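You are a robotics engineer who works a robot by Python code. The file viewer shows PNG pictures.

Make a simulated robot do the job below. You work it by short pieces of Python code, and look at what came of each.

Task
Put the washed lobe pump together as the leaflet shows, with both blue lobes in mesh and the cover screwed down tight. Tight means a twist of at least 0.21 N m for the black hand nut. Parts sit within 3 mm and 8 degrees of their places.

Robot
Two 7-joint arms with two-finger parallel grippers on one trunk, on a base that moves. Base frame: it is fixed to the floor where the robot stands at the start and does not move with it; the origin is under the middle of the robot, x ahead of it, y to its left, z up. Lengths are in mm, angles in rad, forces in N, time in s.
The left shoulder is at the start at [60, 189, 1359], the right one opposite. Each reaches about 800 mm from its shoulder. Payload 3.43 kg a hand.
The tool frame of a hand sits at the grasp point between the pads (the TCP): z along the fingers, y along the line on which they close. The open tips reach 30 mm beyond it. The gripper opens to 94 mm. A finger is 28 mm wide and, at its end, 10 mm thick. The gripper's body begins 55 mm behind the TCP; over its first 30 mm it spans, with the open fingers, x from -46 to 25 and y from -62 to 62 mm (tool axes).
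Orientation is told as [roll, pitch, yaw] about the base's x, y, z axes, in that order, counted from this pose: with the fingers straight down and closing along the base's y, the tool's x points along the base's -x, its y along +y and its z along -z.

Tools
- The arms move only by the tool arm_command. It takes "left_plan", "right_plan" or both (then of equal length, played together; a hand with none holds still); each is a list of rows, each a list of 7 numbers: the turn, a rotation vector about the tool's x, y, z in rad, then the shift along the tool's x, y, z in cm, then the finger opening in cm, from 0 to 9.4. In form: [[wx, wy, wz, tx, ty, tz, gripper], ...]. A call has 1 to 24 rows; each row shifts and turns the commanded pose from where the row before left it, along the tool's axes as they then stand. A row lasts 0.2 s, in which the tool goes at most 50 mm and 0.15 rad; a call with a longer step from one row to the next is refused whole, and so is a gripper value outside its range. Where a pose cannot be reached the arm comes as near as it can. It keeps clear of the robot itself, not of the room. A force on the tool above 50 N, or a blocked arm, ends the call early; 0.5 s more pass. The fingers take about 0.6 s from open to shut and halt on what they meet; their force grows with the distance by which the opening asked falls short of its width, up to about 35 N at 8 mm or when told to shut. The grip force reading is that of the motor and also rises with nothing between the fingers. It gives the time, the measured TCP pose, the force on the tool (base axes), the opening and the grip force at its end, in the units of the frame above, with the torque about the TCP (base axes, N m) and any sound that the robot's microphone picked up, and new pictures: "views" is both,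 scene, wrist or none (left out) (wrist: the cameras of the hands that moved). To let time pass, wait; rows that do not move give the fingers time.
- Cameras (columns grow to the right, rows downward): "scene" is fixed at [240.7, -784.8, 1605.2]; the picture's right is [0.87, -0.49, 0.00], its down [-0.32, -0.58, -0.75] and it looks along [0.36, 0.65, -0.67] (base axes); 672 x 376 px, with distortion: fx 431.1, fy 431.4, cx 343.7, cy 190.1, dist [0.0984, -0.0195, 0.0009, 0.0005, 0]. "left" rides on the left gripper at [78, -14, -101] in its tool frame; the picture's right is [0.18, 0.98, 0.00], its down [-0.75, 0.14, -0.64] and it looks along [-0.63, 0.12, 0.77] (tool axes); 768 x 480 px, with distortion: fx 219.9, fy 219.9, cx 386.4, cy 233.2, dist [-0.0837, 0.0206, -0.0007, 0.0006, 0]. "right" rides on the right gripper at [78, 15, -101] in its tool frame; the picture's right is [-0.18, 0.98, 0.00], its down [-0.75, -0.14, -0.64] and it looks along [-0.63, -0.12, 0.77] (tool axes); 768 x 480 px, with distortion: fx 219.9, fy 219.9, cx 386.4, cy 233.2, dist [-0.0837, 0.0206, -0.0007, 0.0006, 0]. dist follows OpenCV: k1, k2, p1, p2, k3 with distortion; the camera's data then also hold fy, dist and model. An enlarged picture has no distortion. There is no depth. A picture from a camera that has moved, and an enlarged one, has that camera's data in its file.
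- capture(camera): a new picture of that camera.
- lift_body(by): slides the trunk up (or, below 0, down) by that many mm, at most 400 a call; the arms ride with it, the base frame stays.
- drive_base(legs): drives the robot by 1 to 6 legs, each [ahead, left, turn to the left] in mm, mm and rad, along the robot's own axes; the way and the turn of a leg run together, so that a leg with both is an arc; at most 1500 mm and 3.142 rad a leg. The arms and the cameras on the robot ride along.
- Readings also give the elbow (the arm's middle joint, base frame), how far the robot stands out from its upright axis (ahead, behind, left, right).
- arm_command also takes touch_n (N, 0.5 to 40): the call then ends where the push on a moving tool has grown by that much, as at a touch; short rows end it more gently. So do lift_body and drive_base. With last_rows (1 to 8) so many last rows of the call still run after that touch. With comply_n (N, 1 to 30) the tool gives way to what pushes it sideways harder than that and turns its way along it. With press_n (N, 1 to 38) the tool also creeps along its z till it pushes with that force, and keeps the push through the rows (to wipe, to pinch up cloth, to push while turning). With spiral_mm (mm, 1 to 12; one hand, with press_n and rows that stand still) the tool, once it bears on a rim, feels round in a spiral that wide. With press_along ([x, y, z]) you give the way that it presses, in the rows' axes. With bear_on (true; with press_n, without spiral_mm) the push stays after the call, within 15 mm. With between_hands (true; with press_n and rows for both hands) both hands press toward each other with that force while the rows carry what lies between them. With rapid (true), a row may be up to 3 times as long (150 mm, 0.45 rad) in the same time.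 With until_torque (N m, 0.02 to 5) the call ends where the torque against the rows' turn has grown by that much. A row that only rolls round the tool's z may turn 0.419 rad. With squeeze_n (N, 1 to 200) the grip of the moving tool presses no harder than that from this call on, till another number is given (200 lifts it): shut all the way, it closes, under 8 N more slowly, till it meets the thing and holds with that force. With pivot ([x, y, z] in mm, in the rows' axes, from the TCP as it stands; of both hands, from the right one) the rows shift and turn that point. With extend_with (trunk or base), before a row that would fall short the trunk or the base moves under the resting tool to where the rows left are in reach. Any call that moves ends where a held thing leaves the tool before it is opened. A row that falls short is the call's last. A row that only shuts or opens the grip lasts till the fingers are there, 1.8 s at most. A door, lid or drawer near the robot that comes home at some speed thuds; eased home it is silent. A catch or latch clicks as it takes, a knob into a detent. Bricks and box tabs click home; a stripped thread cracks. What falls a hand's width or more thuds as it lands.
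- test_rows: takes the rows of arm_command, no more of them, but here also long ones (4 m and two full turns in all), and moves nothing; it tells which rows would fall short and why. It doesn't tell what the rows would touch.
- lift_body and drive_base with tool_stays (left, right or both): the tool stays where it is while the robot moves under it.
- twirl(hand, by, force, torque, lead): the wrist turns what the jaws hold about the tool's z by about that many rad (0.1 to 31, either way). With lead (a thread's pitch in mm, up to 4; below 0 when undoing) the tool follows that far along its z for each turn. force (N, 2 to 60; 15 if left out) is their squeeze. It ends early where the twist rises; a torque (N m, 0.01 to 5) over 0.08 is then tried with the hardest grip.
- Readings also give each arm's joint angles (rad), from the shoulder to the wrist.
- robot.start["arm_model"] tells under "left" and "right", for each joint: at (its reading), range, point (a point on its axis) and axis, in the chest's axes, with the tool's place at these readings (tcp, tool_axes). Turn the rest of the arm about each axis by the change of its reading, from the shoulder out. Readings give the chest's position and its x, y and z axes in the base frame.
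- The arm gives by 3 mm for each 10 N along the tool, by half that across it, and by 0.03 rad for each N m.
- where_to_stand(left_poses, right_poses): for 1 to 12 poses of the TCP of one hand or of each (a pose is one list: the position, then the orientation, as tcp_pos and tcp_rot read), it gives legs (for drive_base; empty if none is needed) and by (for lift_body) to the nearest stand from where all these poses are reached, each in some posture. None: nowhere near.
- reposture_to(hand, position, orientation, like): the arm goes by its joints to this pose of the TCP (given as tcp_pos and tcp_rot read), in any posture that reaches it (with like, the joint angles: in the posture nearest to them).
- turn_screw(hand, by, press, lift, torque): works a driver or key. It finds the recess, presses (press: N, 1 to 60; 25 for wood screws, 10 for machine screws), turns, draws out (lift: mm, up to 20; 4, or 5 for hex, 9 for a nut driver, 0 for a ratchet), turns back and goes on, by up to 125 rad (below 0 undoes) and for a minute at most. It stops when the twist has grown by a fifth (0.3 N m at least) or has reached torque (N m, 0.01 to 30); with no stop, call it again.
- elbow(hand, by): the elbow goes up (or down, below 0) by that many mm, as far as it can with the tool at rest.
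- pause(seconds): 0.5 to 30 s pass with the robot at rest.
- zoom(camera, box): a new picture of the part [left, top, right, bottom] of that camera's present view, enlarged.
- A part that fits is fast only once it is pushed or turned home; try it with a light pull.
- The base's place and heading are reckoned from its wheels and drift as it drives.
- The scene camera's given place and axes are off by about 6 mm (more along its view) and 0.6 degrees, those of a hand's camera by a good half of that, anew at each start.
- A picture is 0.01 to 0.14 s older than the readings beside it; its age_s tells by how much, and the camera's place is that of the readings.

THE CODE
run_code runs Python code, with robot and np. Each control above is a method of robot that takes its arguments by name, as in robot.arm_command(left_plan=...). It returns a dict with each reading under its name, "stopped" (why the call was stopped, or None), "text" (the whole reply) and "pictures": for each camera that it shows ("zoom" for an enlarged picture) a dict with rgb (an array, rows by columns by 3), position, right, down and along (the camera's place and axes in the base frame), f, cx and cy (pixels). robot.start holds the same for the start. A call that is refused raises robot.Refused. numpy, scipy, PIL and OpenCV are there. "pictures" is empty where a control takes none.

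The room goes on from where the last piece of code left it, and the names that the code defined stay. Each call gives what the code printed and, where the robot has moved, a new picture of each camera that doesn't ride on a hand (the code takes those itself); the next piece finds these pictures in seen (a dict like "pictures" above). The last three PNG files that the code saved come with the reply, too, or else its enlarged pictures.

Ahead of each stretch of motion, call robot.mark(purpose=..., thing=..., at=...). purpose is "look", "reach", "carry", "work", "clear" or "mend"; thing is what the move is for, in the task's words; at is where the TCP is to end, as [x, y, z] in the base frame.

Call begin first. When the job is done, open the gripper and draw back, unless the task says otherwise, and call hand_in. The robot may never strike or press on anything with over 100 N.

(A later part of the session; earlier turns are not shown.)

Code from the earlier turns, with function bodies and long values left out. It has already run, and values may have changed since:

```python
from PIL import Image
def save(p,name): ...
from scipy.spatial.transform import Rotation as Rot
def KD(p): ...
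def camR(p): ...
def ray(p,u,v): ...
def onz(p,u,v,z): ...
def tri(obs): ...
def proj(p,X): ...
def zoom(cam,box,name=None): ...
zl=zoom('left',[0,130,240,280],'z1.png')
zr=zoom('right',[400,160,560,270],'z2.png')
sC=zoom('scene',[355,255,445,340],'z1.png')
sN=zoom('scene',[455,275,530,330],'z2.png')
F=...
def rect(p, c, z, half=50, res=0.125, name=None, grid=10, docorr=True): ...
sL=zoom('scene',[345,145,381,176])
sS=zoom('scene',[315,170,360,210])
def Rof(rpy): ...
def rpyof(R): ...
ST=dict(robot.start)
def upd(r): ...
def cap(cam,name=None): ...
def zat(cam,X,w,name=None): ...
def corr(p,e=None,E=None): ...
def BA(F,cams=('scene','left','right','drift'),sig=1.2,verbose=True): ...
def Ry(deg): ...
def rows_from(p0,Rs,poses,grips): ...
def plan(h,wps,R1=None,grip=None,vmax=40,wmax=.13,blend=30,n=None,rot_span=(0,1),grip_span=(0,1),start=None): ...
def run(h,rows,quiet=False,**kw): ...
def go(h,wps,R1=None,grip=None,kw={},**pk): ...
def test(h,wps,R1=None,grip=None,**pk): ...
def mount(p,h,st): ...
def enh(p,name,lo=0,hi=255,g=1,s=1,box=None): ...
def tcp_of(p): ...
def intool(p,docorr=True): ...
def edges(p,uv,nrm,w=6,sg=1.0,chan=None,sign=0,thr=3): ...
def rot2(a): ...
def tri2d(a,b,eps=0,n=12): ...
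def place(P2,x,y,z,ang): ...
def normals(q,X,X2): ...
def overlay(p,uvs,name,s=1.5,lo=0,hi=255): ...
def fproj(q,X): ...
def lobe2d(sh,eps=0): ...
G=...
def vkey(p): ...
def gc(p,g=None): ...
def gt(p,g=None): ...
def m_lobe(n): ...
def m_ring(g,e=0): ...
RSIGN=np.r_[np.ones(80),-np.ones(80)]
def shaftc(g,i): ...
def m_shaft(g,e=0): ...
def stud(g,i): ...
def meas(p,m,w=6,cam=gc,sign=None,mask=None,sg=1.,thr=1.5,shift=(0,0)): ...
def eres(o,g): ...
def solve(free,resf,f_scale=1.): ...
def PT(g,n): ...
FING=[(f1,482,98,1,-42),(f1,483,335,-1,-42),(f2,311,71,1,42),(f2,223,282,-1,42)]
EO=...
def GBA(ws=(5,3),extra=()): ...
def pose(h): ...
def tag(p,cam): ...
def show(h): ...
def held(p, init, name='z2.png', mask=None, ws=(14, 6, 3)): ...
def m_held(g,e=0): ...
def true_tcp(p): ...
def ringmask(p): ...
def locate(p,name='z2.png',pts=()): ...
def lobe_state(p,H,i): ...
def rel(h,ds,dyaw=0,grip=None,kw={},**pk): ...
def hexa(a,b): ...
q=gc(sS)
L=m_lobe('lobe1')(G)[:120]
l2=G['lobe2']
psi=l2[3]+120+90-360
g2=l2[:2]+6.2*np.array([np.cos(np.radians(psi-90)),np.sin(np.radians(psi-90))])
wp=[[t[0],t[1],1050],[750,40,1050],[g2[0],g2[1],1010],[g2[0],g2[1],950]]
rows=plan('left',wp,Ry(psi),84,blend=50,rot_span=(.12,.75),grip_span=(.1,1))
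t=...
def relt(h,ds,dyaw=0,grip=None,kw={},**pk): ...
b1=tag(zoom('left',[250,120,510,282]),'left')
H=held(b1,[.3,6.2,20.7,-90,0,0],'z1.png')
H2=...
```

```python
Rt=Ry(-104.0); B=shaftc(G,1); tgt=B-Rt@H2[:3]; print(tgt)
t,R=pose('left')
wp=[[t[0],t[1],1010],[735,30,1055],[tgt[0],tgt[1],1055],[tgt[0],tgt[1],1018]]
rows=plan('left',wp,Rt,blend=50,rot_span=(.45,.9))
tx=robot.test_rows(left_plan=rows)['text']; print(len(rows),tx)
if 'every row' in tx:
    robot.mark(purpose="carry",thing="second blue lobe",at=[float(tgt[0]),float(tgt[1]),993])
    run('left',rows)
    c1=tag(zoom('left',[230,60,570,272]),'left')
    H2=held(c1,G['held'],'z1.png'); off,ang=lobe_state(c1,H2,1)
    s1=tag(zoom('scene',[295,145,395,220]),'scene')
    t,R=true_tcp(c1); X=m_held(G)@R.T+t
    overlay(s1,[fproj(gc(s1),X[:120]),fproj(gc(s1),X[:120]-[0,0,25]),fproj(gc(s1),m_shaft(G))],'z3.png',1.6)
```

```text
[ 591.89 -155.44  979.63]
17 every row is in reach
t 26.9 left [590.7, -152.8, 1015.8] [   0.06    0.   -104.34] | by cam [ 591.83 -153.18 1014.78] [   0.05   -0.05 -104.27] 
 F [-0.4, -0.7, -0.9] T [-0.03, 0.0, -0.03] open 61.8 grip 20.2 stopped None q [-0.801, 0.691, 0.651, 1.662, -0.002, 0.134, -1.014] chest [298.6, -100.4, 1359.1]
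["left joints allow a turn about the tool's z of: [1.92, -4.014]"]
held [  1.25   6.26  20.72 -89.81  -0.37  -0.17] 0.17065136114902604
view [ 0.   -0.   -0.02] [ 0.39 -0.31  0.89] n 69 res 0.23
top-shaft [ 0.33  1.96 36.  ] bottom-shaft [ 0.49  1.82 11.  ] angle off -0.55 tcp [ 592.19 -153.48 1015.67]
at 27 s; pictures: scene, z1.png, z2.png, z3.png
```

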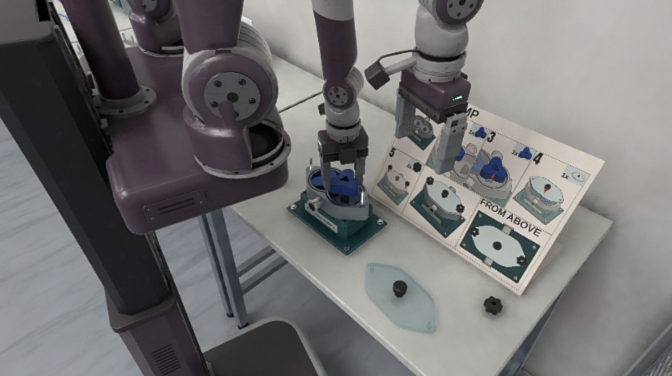

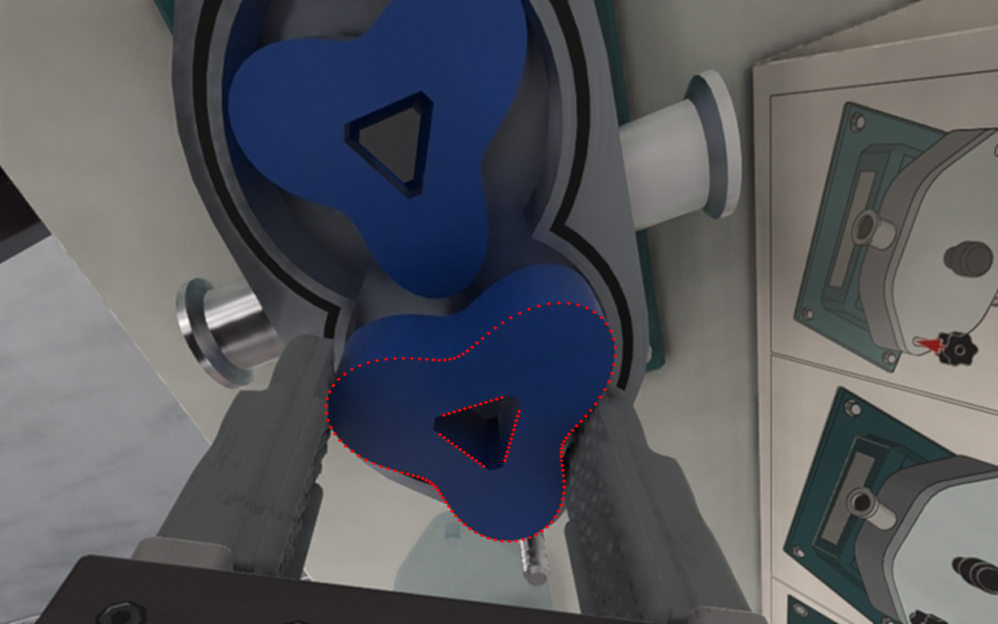

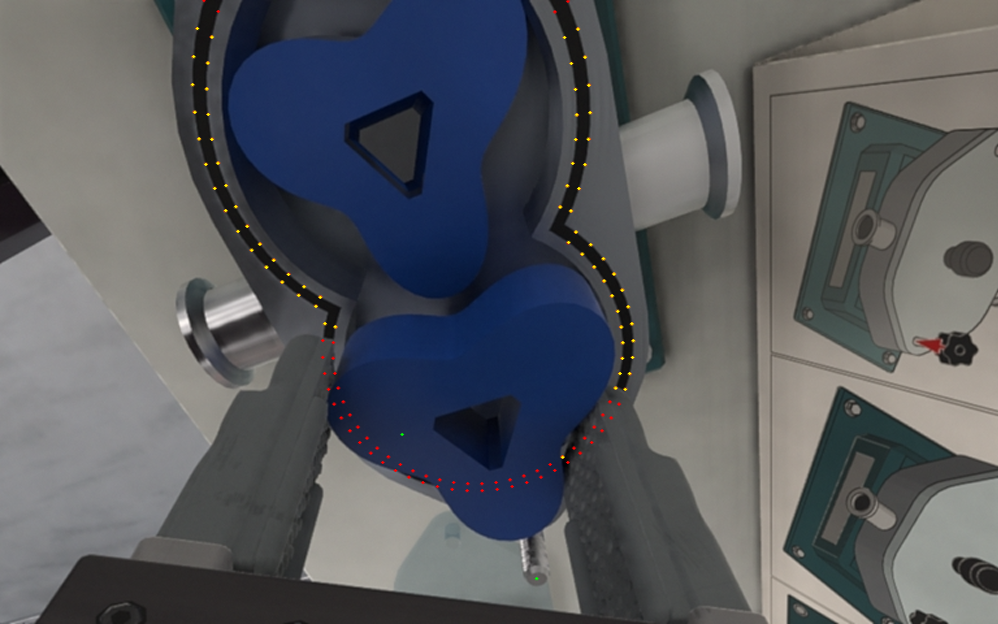

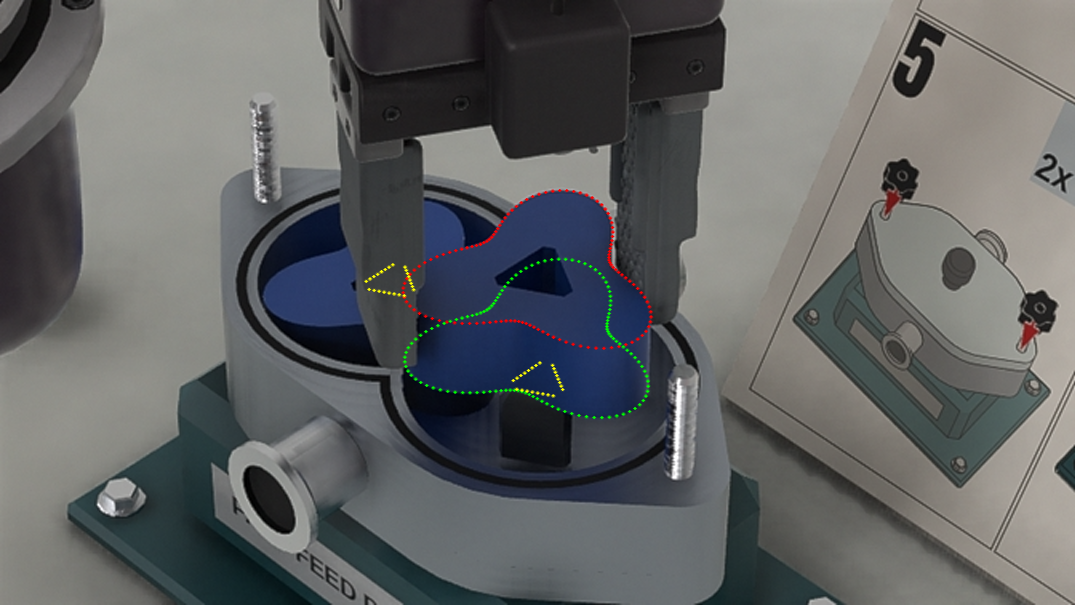

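```python
rel('left',[[-off[0],-off[1],-8.3]],-ang,vmax=5)
c2=tag(zoom('left',[230,60,570,272]),'left')
H2=held(c2,G['held'],'z1.png',ws=(5,3)); off,ang=lobe_state(c2,H2,1)
```

```text
t 27.8 left [589.4, -156.0, 1007.9] [   0.34   -0.06 -103.59] | by cam [ 589.86 -155.9  1006.49] [   0.5    -0.04 -103.65] 
 F [0.8, 0.4, -2.0] T [-0.01, -0.01, 0.0] open 61.8 grip 20.6 stopped None q [-0.81, 0.716, 0.658, 1.642, -0.026, 0.119, -0.972] chest [298.7, -100.4, 1359.1]
["left joints allow a turn about the tool's z of: [1.92, -4.014]"]
held [  1.4    6.26  20.54 -89.48   0.13  -0.11] 0.2145999138039807
view [ 0.   -0.01 -0.04] [ 1.62 -0.38  0.84] n 76 res 0.23
top-shaft [-0.22 -0.67 27.89] bottom-shaft [-0.08 -0.77  2.89] angle off -0.27 tcp [ 591.44 -156.28 1007.32]
at 28 s; pictures: scene, z1.png, z2.png
```

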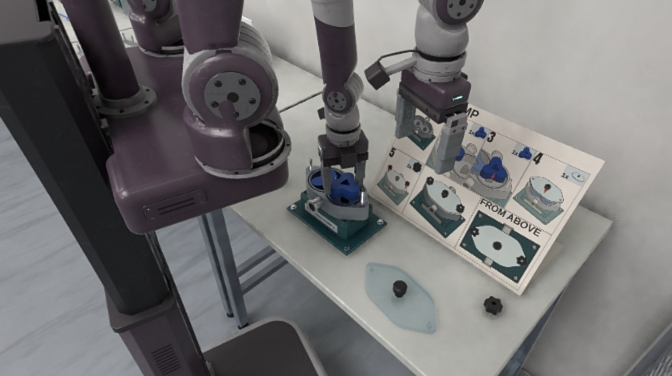

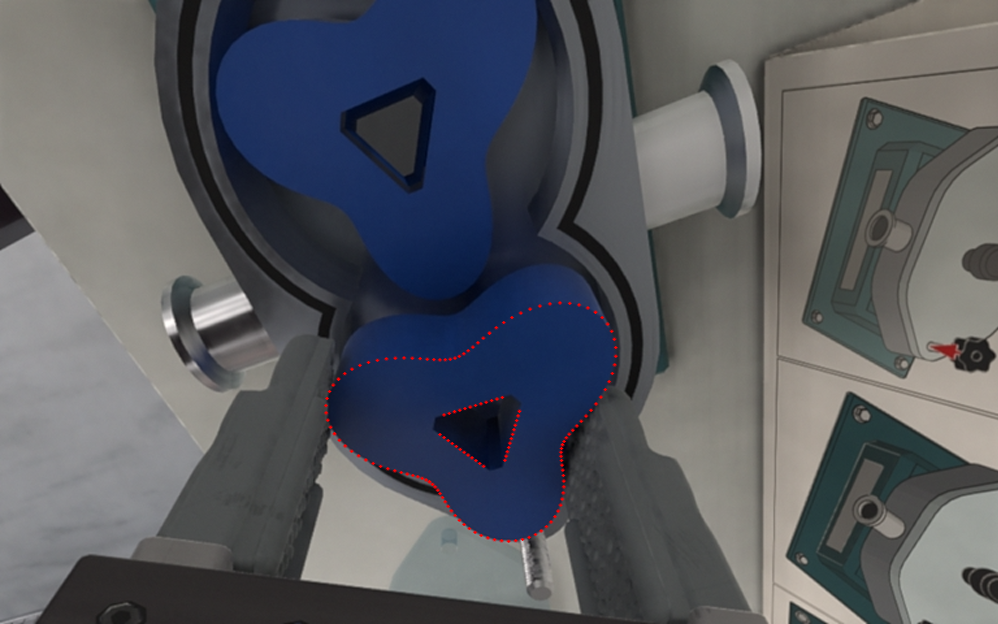

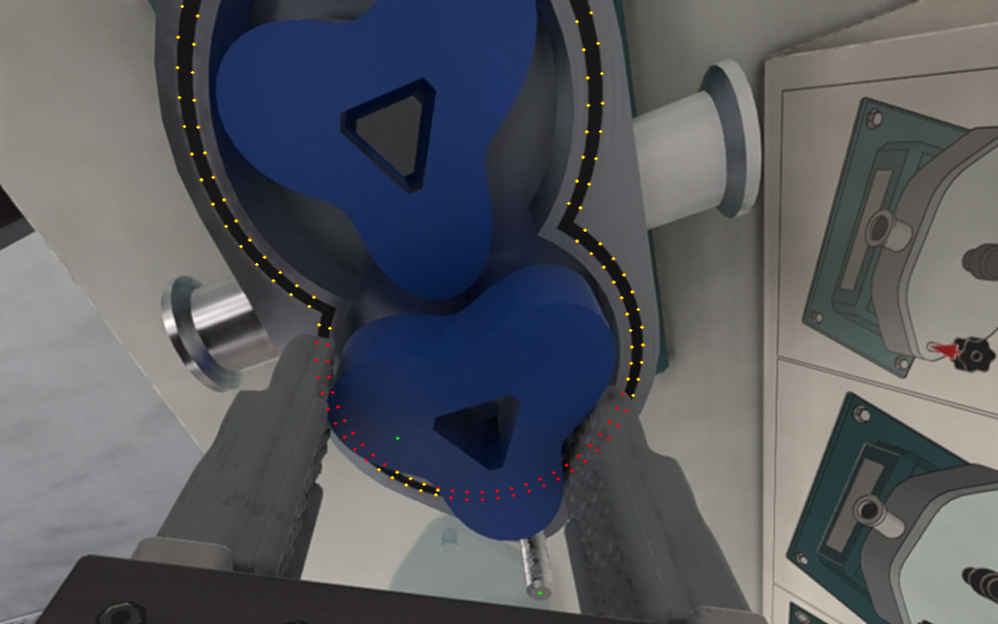

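```python
r=rel('left',[[.1,.5,-1.5],[.1,.6,-14.3]],0,vmax=3,blend=.5,kw=dict(touch_n=6))
c3=tag(zoom('left',[230,60,570,272]),'left')
H2=held(c3,G['held'],'z1.png',ws=(5,3)); off,ang=lobe_state(c3,H2,1)
if off[2]<-9.5 and np.hypot(*off[:2])<1:
    run('left',[[0,0,0,0,0,0,7.6]])
    c4=tag(zoom('left',[230,60,570,272]),'left')
    t,R=locate(c4); c=R.T@(shaftc(G,1)+[0,0,-.8]-t)
    H=held(c4,[*c,-90,0,0],'z1.png',ws=(8,5,3)); off,ang=lobe_state(c4,H,1)
s1=tag(zoom('scene',[295,145,395,220],'z3.png'),'scene')
```

```text
t 29.6 left [589.4, -156.1, 992.9] [   0.34   -0.17 -103.59] | by cam [ 588.77 -155.49  993.56] [   0.43   -0.11 -103.61] 
 F [1.0, 0.5, -1.1] T [0.02, 0.0, 0.0] open 61.8 grip 20.3 stopped None q [-0.81, 0.757, 0.665, 1.613, -0.033, 0.098, -0.962] chest [298.8, -100.3, 1359.1]
["left joints allow a turn about the tool's z of: [4.712, -4.014]"]
held [  1.37   6.23  20.57 -89.58   0.08  -0.27] 0.149709657677502
view [-0.01 -0.01 -0.05] [ 2.85 -0.23  0.13] n 85 res 0.22
top-shaft [-0.16 -0.16 14.22] bottom-shaft [ -0.05  -0.36 -10.77] angle off -0.15 tcp [ 591.57 -155.73  993.7 ]
t 30.2 left [589.7, -155.3, 992.8] [   0.34    0.06 -103.71] | by cam [ 589.41 -156.88  992.82] [   0.35    0.05 -103.68] 
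 F [0.4, -0.4, 0.1] T [0.01, -0.02, -0.02] open 76.6 grip 0.1 stopped None q [-0.812, 0.759, 0.663, 1.611, -0.031, 0.103, -0.963] chest [298.7, -100.4, 1359.1]
["left joints allow a turn about the tool's z of: [4.712, -4.014]"]
view [-0.02 -0.02 -0.05] [1.91 0.46 0.73] n 108 res 0.24
held [  1.88   6.38  34.75 -89.88   0.45  -0.01] 0.1338933913395915
view [-0.02 -0.02 -0.05] [1.91 0.46 0.73] n 108 res 0.24
top-shaft [-0.1  -0.39 -0.07] bottom-shaft [ -0.13  -0.38 -25.07] angle off 0.08 tcp [ 591.28 -156.46  993.59]
at 30 s; pictures: scene, z1.png, z2.png, z3.png
```

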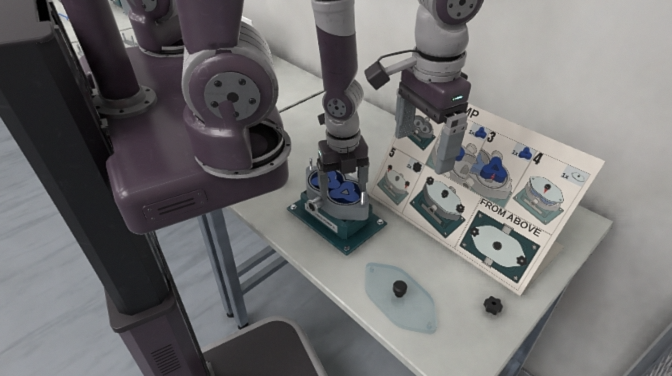

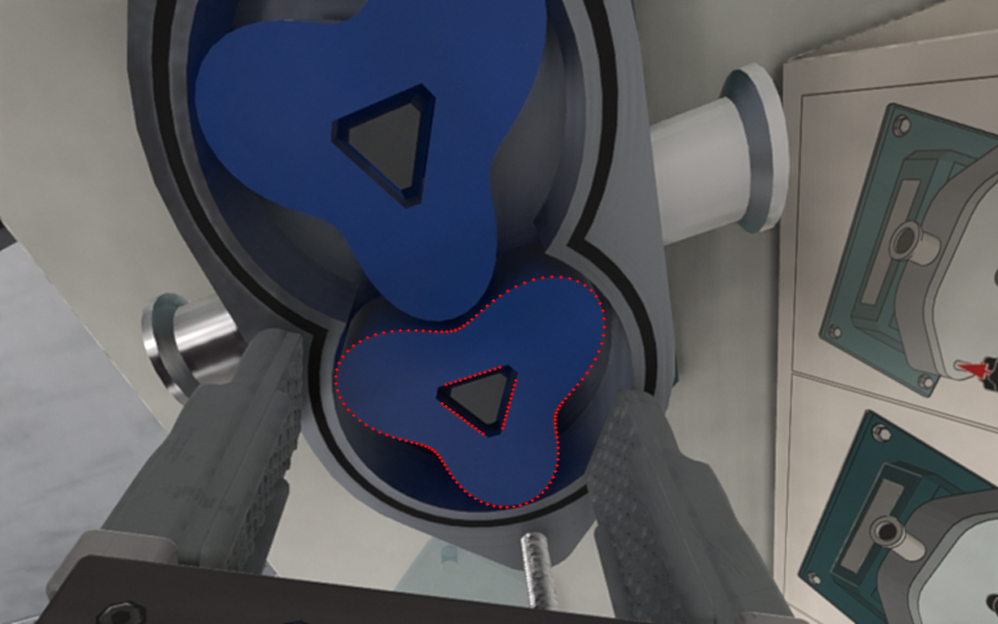

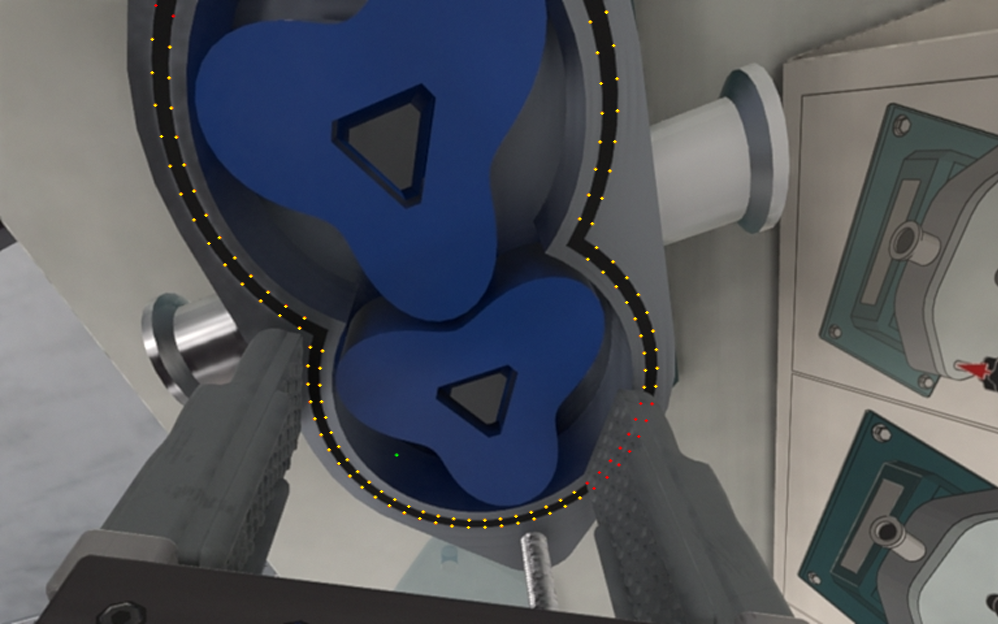

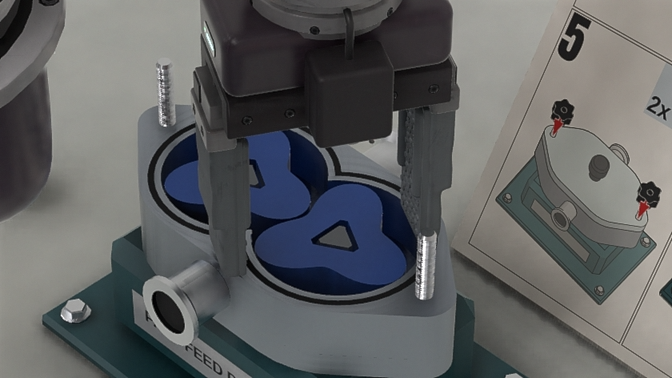

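```python
def nut2d(sh,e=0):
    t=np.linspace(0,2*np.pi,96,endpoint=False)+e; r=sh[0]+sh[1]*np.cos(6*t)+sh[2]*np.cos(12*t); t2=np.linspace(0,2*np.pi,24,endpoint=False)+e
    return np.r_[np.c_[r*np.cos(t),r*np.sin(t)],sh[3]*np.c_[np.cos(t2),np.sin(t2)]]
def m_nut(n): return lambda g,e=0: place(nut2d(g['NS'],e),*g[n])
def circ(c,r,n=48,e=0):
    t=np.linspace(0,2*np.pi,n,endpoint=False)+e; return np.c_[c[0]+r*np.cos(t),c[1]+r*np.sin(t),np.full(n,c[2])]
G['NS']=np.array([15.2,1.7,-.2,4.3])
G['nut2']=np.r_[G['P_nut2'],3.]
im1=rect(zr,G['P_nut1'],G['P_nut1'][2],half=30,res=.1,grid=5); im2=rect(zl,G['P_nut1'],G['P_nut1'][2],half=30,res=.1,grid=5)
enh(np.hstack([im1,im2]),'z1.png',0,200,.6)
N=m_nut('nut2')(G)
overlay(sN,[fproj(gc(sN),N),fproj(gc(sN),N[:96]-[0,0,13]),fproj(gc(sN),circ(G['nut2'][:3]-[0,0,21],10))],'z2.png',2,0,130)
k=G['P_knob']
overlay(sC,[fproj(gc(sC),circ(k,11.5)),fproj(gc(sC),circ(k-[0,0,4],14)),fproj(gc(sC),circ(k-[0,0,16],14)),fproj(gc(sC),circ(k-[0,0,30],9))],'z3.png',2,0,170)
test('left',[[590,-156,1060],[516,60,1060],[516,60,900]],Ry(-100),55)
test('right',[[592,-389,1000],[592,-389,905]],Ry(8.8),55)
```

```text
15 every row is in reach
11 every row is in reach
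at 30 s; pictures: scene, z1.png, z2.png, z3.png
```

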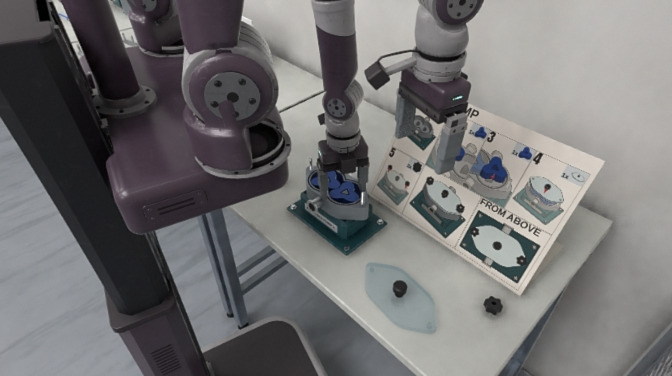

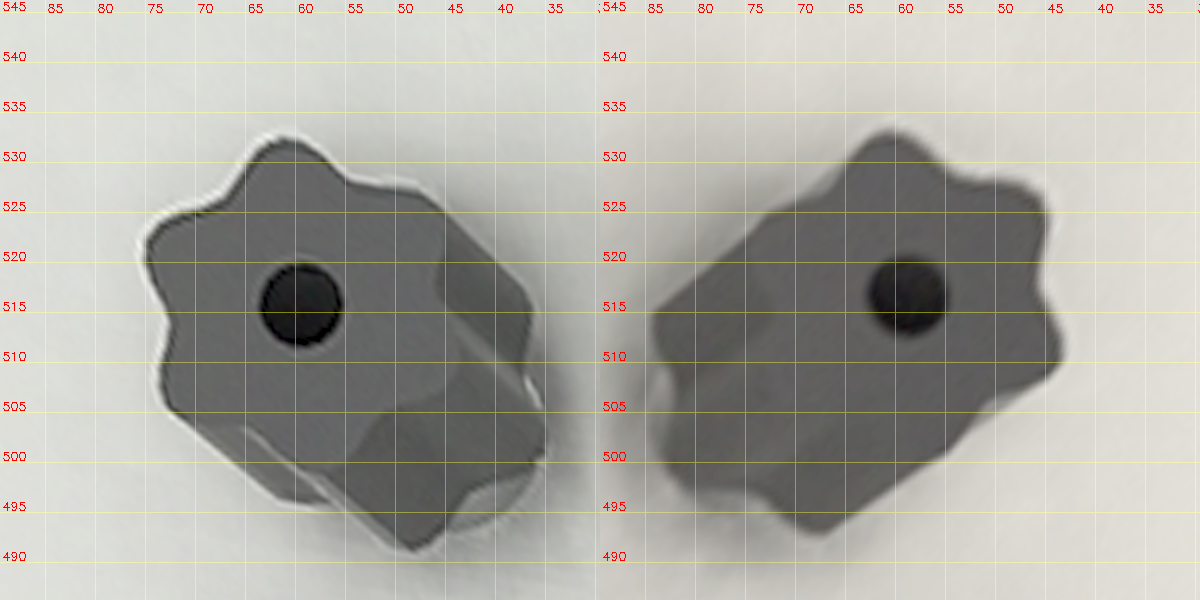

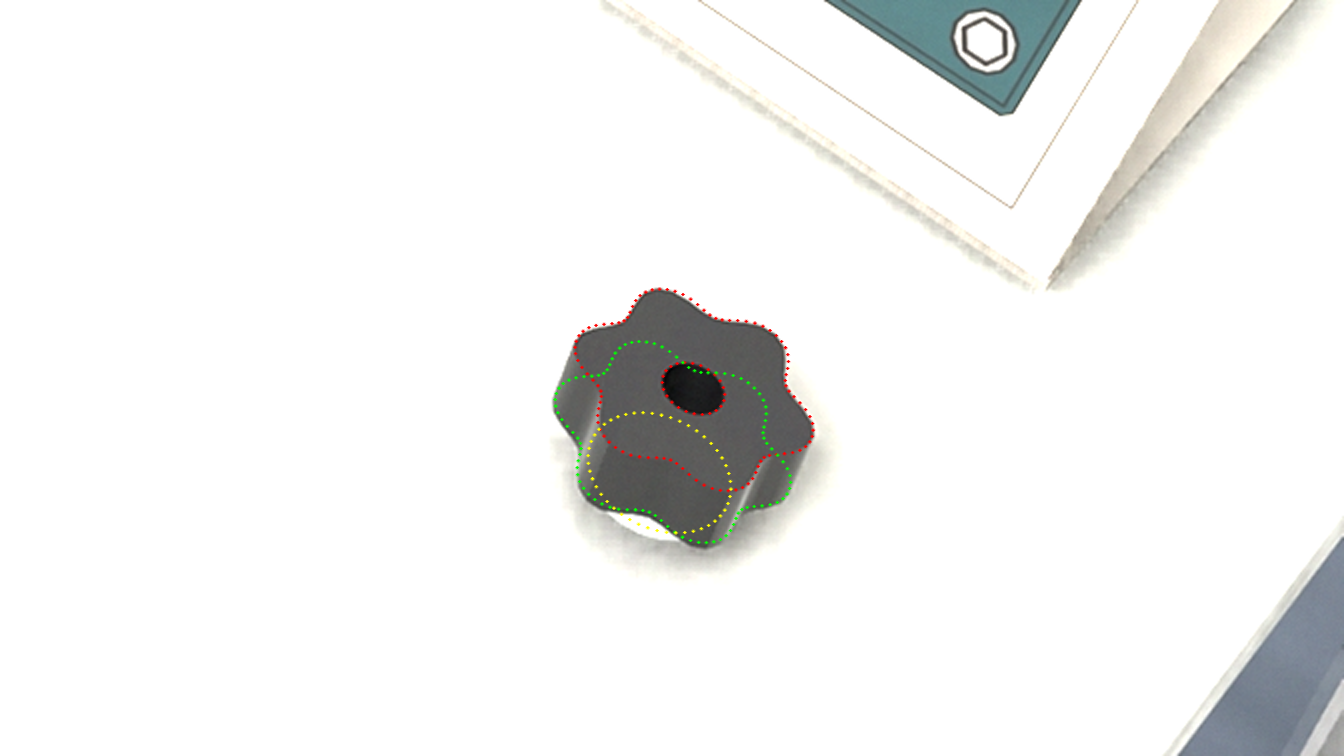

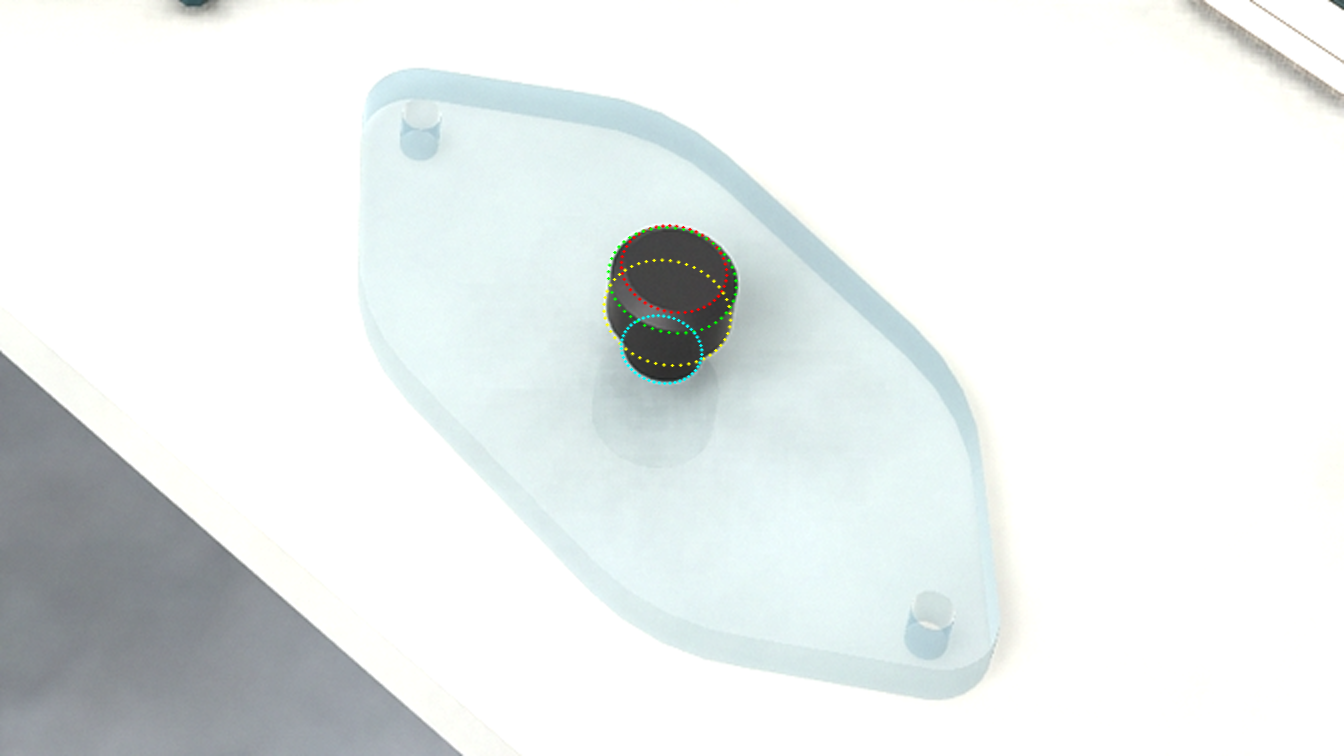

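```python
G['nut1']=np.r_[G['P_nut1'],7.]; n1=G['nut1']
t,R=pose('left')
robot.mark(purpose="reach",thing="left black hand nut",at=[float(n1[0]),float(n1[1]),898])
go('left',[[t[0],t[1],1065],[n1[0],n1[1],1065],[n1[0],n1[1],950]],Ry(-113),52,blend=45,rot_span=(.2,.8),grip_span=(.2,1))
k=G['P_knob']; d=G['P_ch1']-G['P_ch2']; psiC=np.degrees(np.arctan2(d[1],d[0]))-90; print(psiC)
robot.mark(purpose="reach",thing="cover",at=[float(k[0]),float(k[1]),908])
go('right',[[k[0],k[1],1040],[k[0],k[1],955]],Ry(psiC),52,blend=60,rot_span=(0,.8))
d1=tag(zoom('right',[230,70,550,270],'z1.png'),'right')
f3=tag(zoom('right',[320,160,460,248]),'right'); enh(f3,'z2.png',20,170,s=1.5)
e1=tag(zoom('left',[310,130,470,230]),'left'); enh(e1,'z3.png',0,170,s=1.3)
```

```text
t 33.3 left [516.8, 60.6, 952.3] [  -0.06   -0.06 -113.04] | by cam [516.22  61.99 951.74] [  -0.06   -0.11 -113.03] 
 F [-0.6, -0.1, 0.2] T [0.02, 0.02, 0.01] open 51.5 grip 0.0 stopped None q [-0.166, 0.724, 1.045, 1.848, -0.003, -0.476, -1.798] chest [298.3, -98.3, 1360.3]
["left joints allow a turn about the tool's z of: [1.047, -4.712]"]
8.779507915344936
t 36.2 right [590.5, -387.4, 951.1] [0.06 0.06 8.48] | by cam [ 590.72 -386.66  951.7 ] [-0.06  0.01  8.51] 
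 F [0.3, 0.0, 0.3] T [-0.02, -0.02, 0.02] open 52.0 grip 0.1 stopped None q [0.393, 0.801, 0.806, 1.728, 0.003, -0.195, -0.55] chest [298.7, -98.5, 1360.3]
["right joints allow a turn about the tool's z of: [3.491, -2.443]"]
at 36 s; pictures: scene, z1.png, z2.png, z3.png
```

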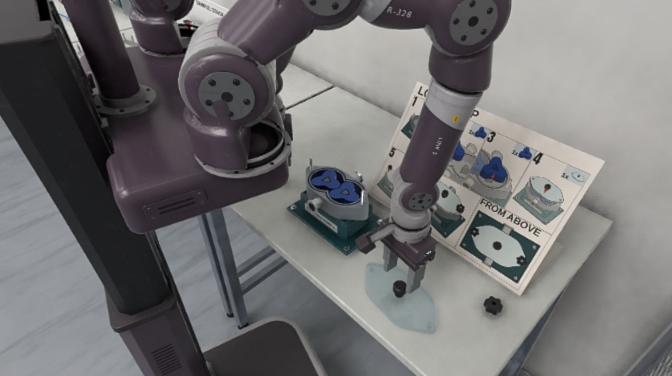

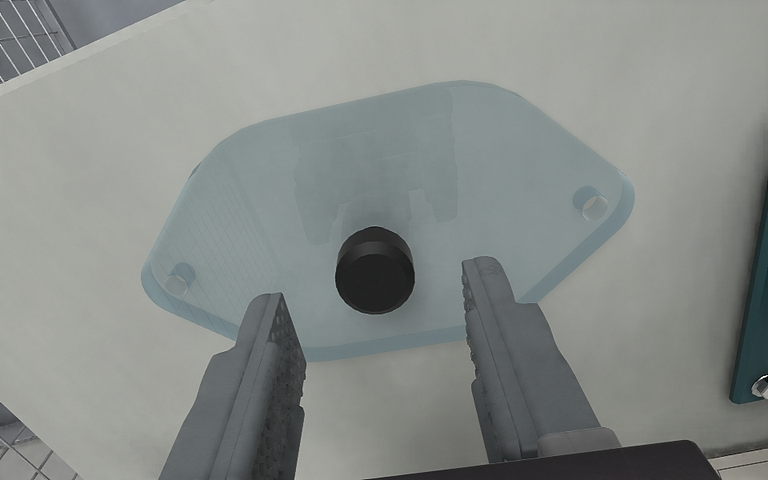

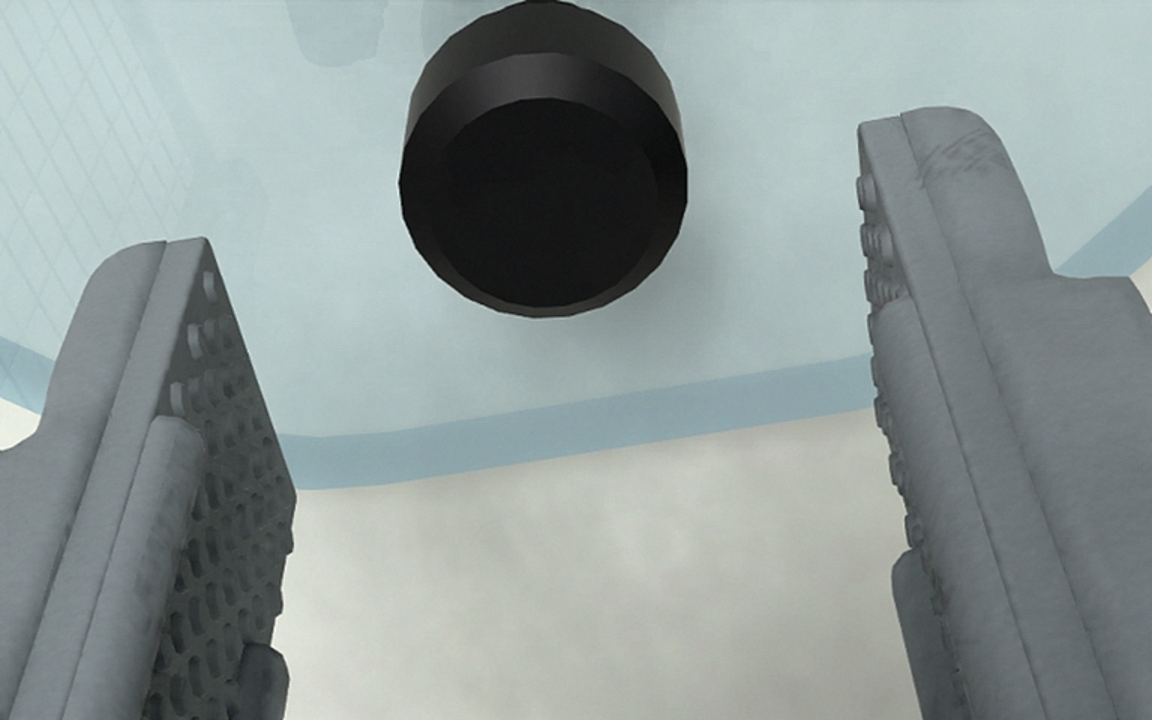

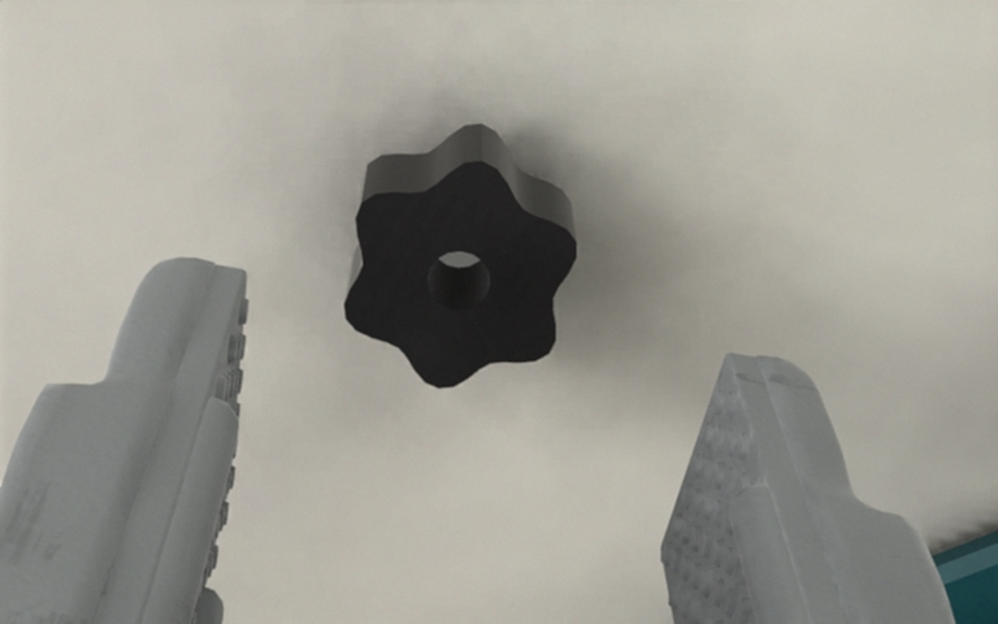

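```python
FING+=[(f3,207/1.5,237/1.5,1,-26),(f3,297/1.5,492/1.5,-1,-26),(f3,858/1.5,123/1.5,1,26)]
print([onz(gt(p),u,v,30.3) for p,u,v,_,_ in FING[4:]])
F['ch1'].append((d1,594.5,208)); F['ch2'].append((d1,176.5,285)); F['knob'].append((f3,547/1.5,202/1.5))
EO+=[(c4,m_ring,RSIGN)]
import io,contextlib
buf=io.StringIO()
with contextlib.redirect_stdout(buf): GBA(ws=(3,))
print('\n'.join(l for l in buf.getvalue().split('\n') if not l.startswith('v_')))
print([onz(gt(p),u,v,30.3) for p,u,v,_,_ in FING])
def zt(h,X,w):
    p=cap(h); u,v=fproj(gt(p),X)[0]; hh=w*480/768
    return tag(zoom(h,[max(0,u-w/2),max(0,v-hh/2),min(768,u+w/2),min(480,v+hh/2)]),h)
G['CS']=np.array([82.9,4.5,11.5,11.,14.,30.,4.])
def m_cov(g,e=0):
    L,rh,th,rk,rk2,hk,ch=g['CS']; c=g['cov']
    X=np.concatenate([circ([0,L,0],rh,24,e),circ([0,L,th],rh,24,e),circ([0,-L,0],rh,24,e),circ([0,-L,th],rh,24,e),circ([0,0,-hk],rk,36,e),circ([0,0,-hk+ch],rk2,36,e)])
    return X@Rot.from_rotvec(np.radians(c[3:])).as_matrix().T+c[:3]
t,R=true_tcp(d1); G['cov']=np.r_[R.T@((G['P_ch1']+G['P_ch2'])/2-t),0,0,-.3]; print(G['cov'])
def covpics(): 
    c=G['cov'][:3]; return [zt('right',c+[0,83,5],90),zt('right',c+[0,-83,5],90),zt('right',c+[0,0,-28],130)]
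def montage(ps,fs,name,lo=0,hi=255,s=1):
    ims=[]
    for p in ps:
        overlay(p,[f(p) for f in fs],'tmp.bmp',s,lo,hi); im=np.array(Image.open('tmp.bmp')); w=im.shape[1]; h=im.shape[0]; ims.append(im[:,(w-h)//2:(w+h)//2])
    Image.fromarray(np.hstack(ims)).save(name)
cp=covpics(); montage(cp,[lambda p:fproj(gt(p),m_cov(G))],'z1.png',10,170)
```

```text
[array([ 14.8 , -26.52,  30.3 ]), array([-11.81, -26.35,  30.3 ]), array([14.92, 27.08, 30.3 ])]
LS [28.83  8.64  0.01  7.37]
lobe1 [755.49  19.98 883.68  16.31]
lobe2 [876.7   46.66 883.7   82.45]
pump [ 588.93 -126.56  959.72   15.96]
PS [29.99 41.53 44.49 82.93 35.58]
shaft [45.82 46.21  5.17 -1.  ]
scene [ 0.22  0.37 -0.26] [-3.69 -1.4   1.53]
left [-0.14  0.1   0.11] [ 0.55  1.76 -2.12]
right [ 0.2  -0.02 -0.04] [-1.05  0.74 -1.12]
drift [-0.01 -0.   -0.  ] [-1.23  0.57  0.05]
P_boltFL [508.54 -51.84 871.05]
P_boltFR [ 559.02 -231.71  871.58]
P_nut1 [515.27  59.9  881.15]
P_nut2 [ 735.25 -497.79  880.6 ]
P_knob [ 590.74 -387.78  899.27]
P_ch1 [ 578.13 -306.41  870.38]
P_ch2 [ 603.44 -470.2   870.41]
P_boltBR [ 667.07 -201.09  874.26]
P_boltBL [618.   -21.3  871.77]
fing [0.32 0.86 0.67]
held [ 107.85  365.45 1990.8 ] [-89.88   0.45  -0.01]
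NS [15.2  1.7 -0.2  4.3]
nut2 [ 735.83 -498.57  880.89    3.  ]
nut1 [516.22  59.56 880.44   7.  ]
[0.12, 0.08, 0.13, 0.14, 0.39, 0.24, 0.21, 0.2, 0.13, 0.03, 0.2, 0.13]

[array([ 13.8 , -42.77,  30.3 ]), array([-13.22, -42.65,  30.3 ]), array([13.78, 42.73, 30.3 ]), array([-13.46,  42.77,  30.3 ]), array([ 13.66, -26.92,  30.3 ]), array([-13.01, -26.69,  30.3 ]), array([13.82, 26.92, 30.3 ])]
[ 0.47 -1.19 81.36  0.    0.   -0.3 ]
at 36 s; pictures: z1.png
```

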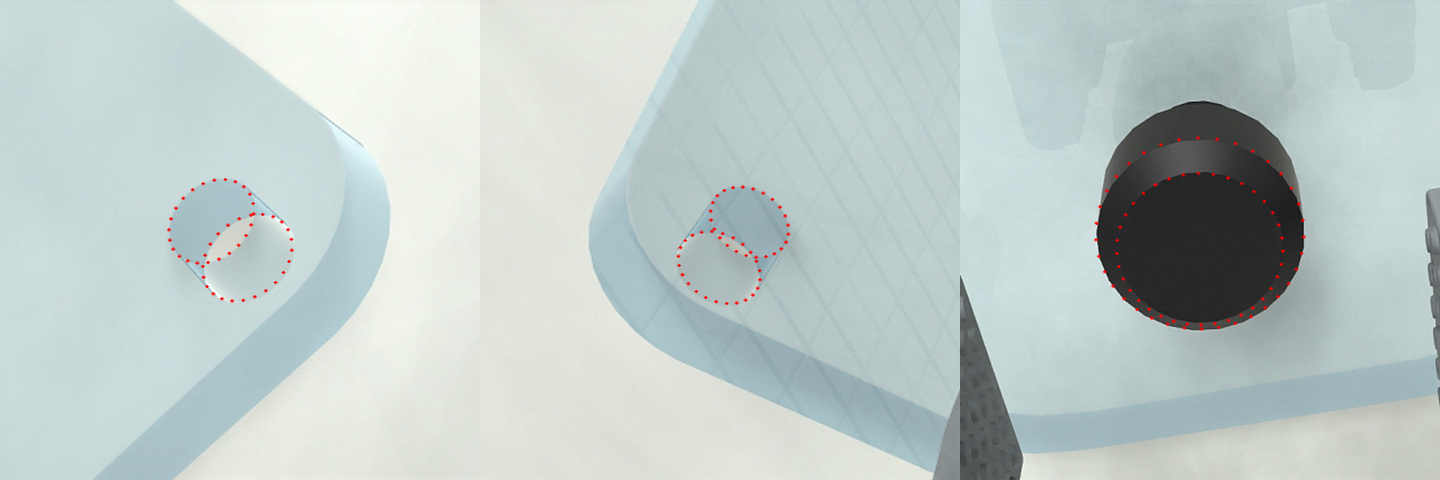

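```python
idx=np.arange(168); CM=[idx<48,(idx>=48)&(idx<96),idx>=96]
def covfit(cp,ws=(8,4,3),shape=False,name='z1.png',tiltprior=2.):
    for w in ws:
        O=[meas(p,m_cov,w,cam=gt,mask=m,thr=.7) for p,m in zip(cp,CM)]
        solve(['cov']+(['CS'] if shape else []),lambda g:[eres(o,g)*.6 for o in O]+[g['cov'][3:5]/tiltprior,np.array([(g['CS'][0]-g['PS'][3])/.02])*shape],max(1,w/5))
    print('cov',G['cov'],[(int(o['ok'].sum()),round(float(np.median(np.abs(eres(o,G)))),2)) for o in O])
    montage(cp,[lambda p:fproj(gt(p),m_cov(G))],name,10,170)
covfit(cp,shape=True,tiltprior=.03); print(G['CS'])
c=G['cov']
relt('right',[[c[0],c[1],c[2]-38.5]],-c[5],48,vmax=16)
G['cov']=np.array([0,0,38.5,0,0,0.]); cp=covpics(); covfit(cp,ws=(20,10,5,3))
```

```text
cov [ 0.51 -1.14 80.83  0.03  0.   -0.28] [(46, 0.26), (47, 0.25), (68, 0.25)]
[82.93  4.55 11.93 10.92 13.92 29.06  3.04]
t 37.5 right [589.4, -388.0, 911.4] [0.06 0.17 9.05] | by cam [ 590.14 -389.24  910.71] [-0.04  0.07  9.09] 
 F [0.1, 0.1, 0.1] T [0.02, -0.03, 0.02] open 48.4 grip 0.1 stopped None q [0.4, 0.951, 0.812, 1.599, 0.002, -0.218, -0.565] chest [298.7, -98.5, 1360.3]
["right joints allow a turn about the tool's z of: [3.491, -2.443]"]
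cov [-1.17  0.32 39.24  0.19 -0.04  0.3 ] [(44, 0.37), (46, 0.31), (70, 0.2)]
at 37 s; pictures: scene, z1.png
```

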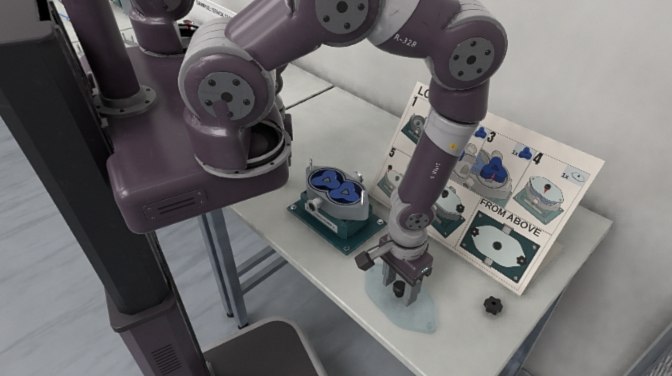

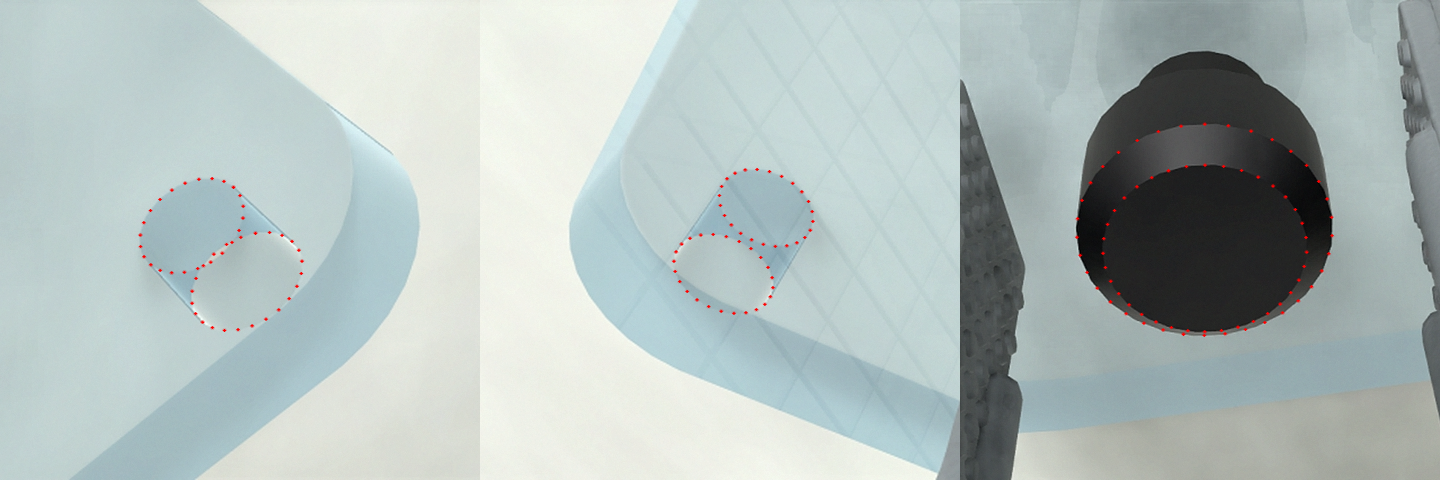

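```python
run('right',[[0,0,0,0,0,0,0]])
cp=covpics(); covfit(cp,ws=(14,8,4,3),name='z3.png')
c=G['cov']; pu=G['pump']; Rt=Ry(pu[3]+c[5]); tgt=pu[:3]-Rt@c[:3]; print(tgt)
t,R=pose('right')
rows=plan('right',[[t[0],t[1],1078],[tgt[0],tgt[1],1078],[tgt[0],tgt[1],1061]],Rt,blend=45,rot_span=(.3,.9),vmax=35)
tx=robot.test_rows(right_plan=rows)['text']; print(len(rows),tx)
if 'every row' in tx and 23<ST['right_opening']<30:
    robot.mark(purpose="carry",thing="cover",at=[float(tgt[0]),float(tgt[1]),float(tgt[2]+12)])
    run('right',rows)
    cp=covpics(); covfit(cp)
    d2=tag(zoom('right',[220,70,580,295],'z2.png'),'right')
    s1=tag(zoom('scene',[290,135,400,215],'z3.png'),'scene')
```

```text
t 38.4 right [589.5, -388.4, 911.5] [0.06 0.17 9.  ] | by cam [ 590.31 -389.72  910.82] [-0.03  0.14  9.04] 
 F [-0.7, -0.3, 1.1] T [0.28, 0.03, -0.08] open 27.3 grip 34.5 stopped None q [0.401, 0.951, 0.81, 1.599, 0.005, -0.216, -0.567] chest [298.8, -98.6, 1360.3]
["right joints allow a turn about the tool's z of: [3.491, -2.443]"]
cov [-1.3  -0.07 39.38  0.21 -0.09  0.31] [(43, 0.26), (46, 0.35), (65, 0.3)]
[ 587.66 -126.86  999.09]
17 every row is in reach
t 42.5 right [586.3, -127.0, 1062.6] [ 0.17  0.11 16.21] | by cam [ 586.72 -125.63 1063.45] [ 0.1   0.09 16.21] 
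 F [0.2, -0.1, -2.2] T [0.0, 0.02, 0.0] open 27.2 grip 34.8 stopped None q [-0.618, 0.581, 0.489, 2.061, 0.337, 0.01, -0.007] chest [298.4, -97.3, 1359.3]
["right joints allow a turn about the tool's z of: [5.411, -6.109]"]
cov [-1.39 -0.1  39.38  0.2  -0.08  0.28] [(42, 0.43), (43, 0.26), (62, 0.33)]
at 42 s; pictures: scene, z1.png, z2.png, z3.png
```

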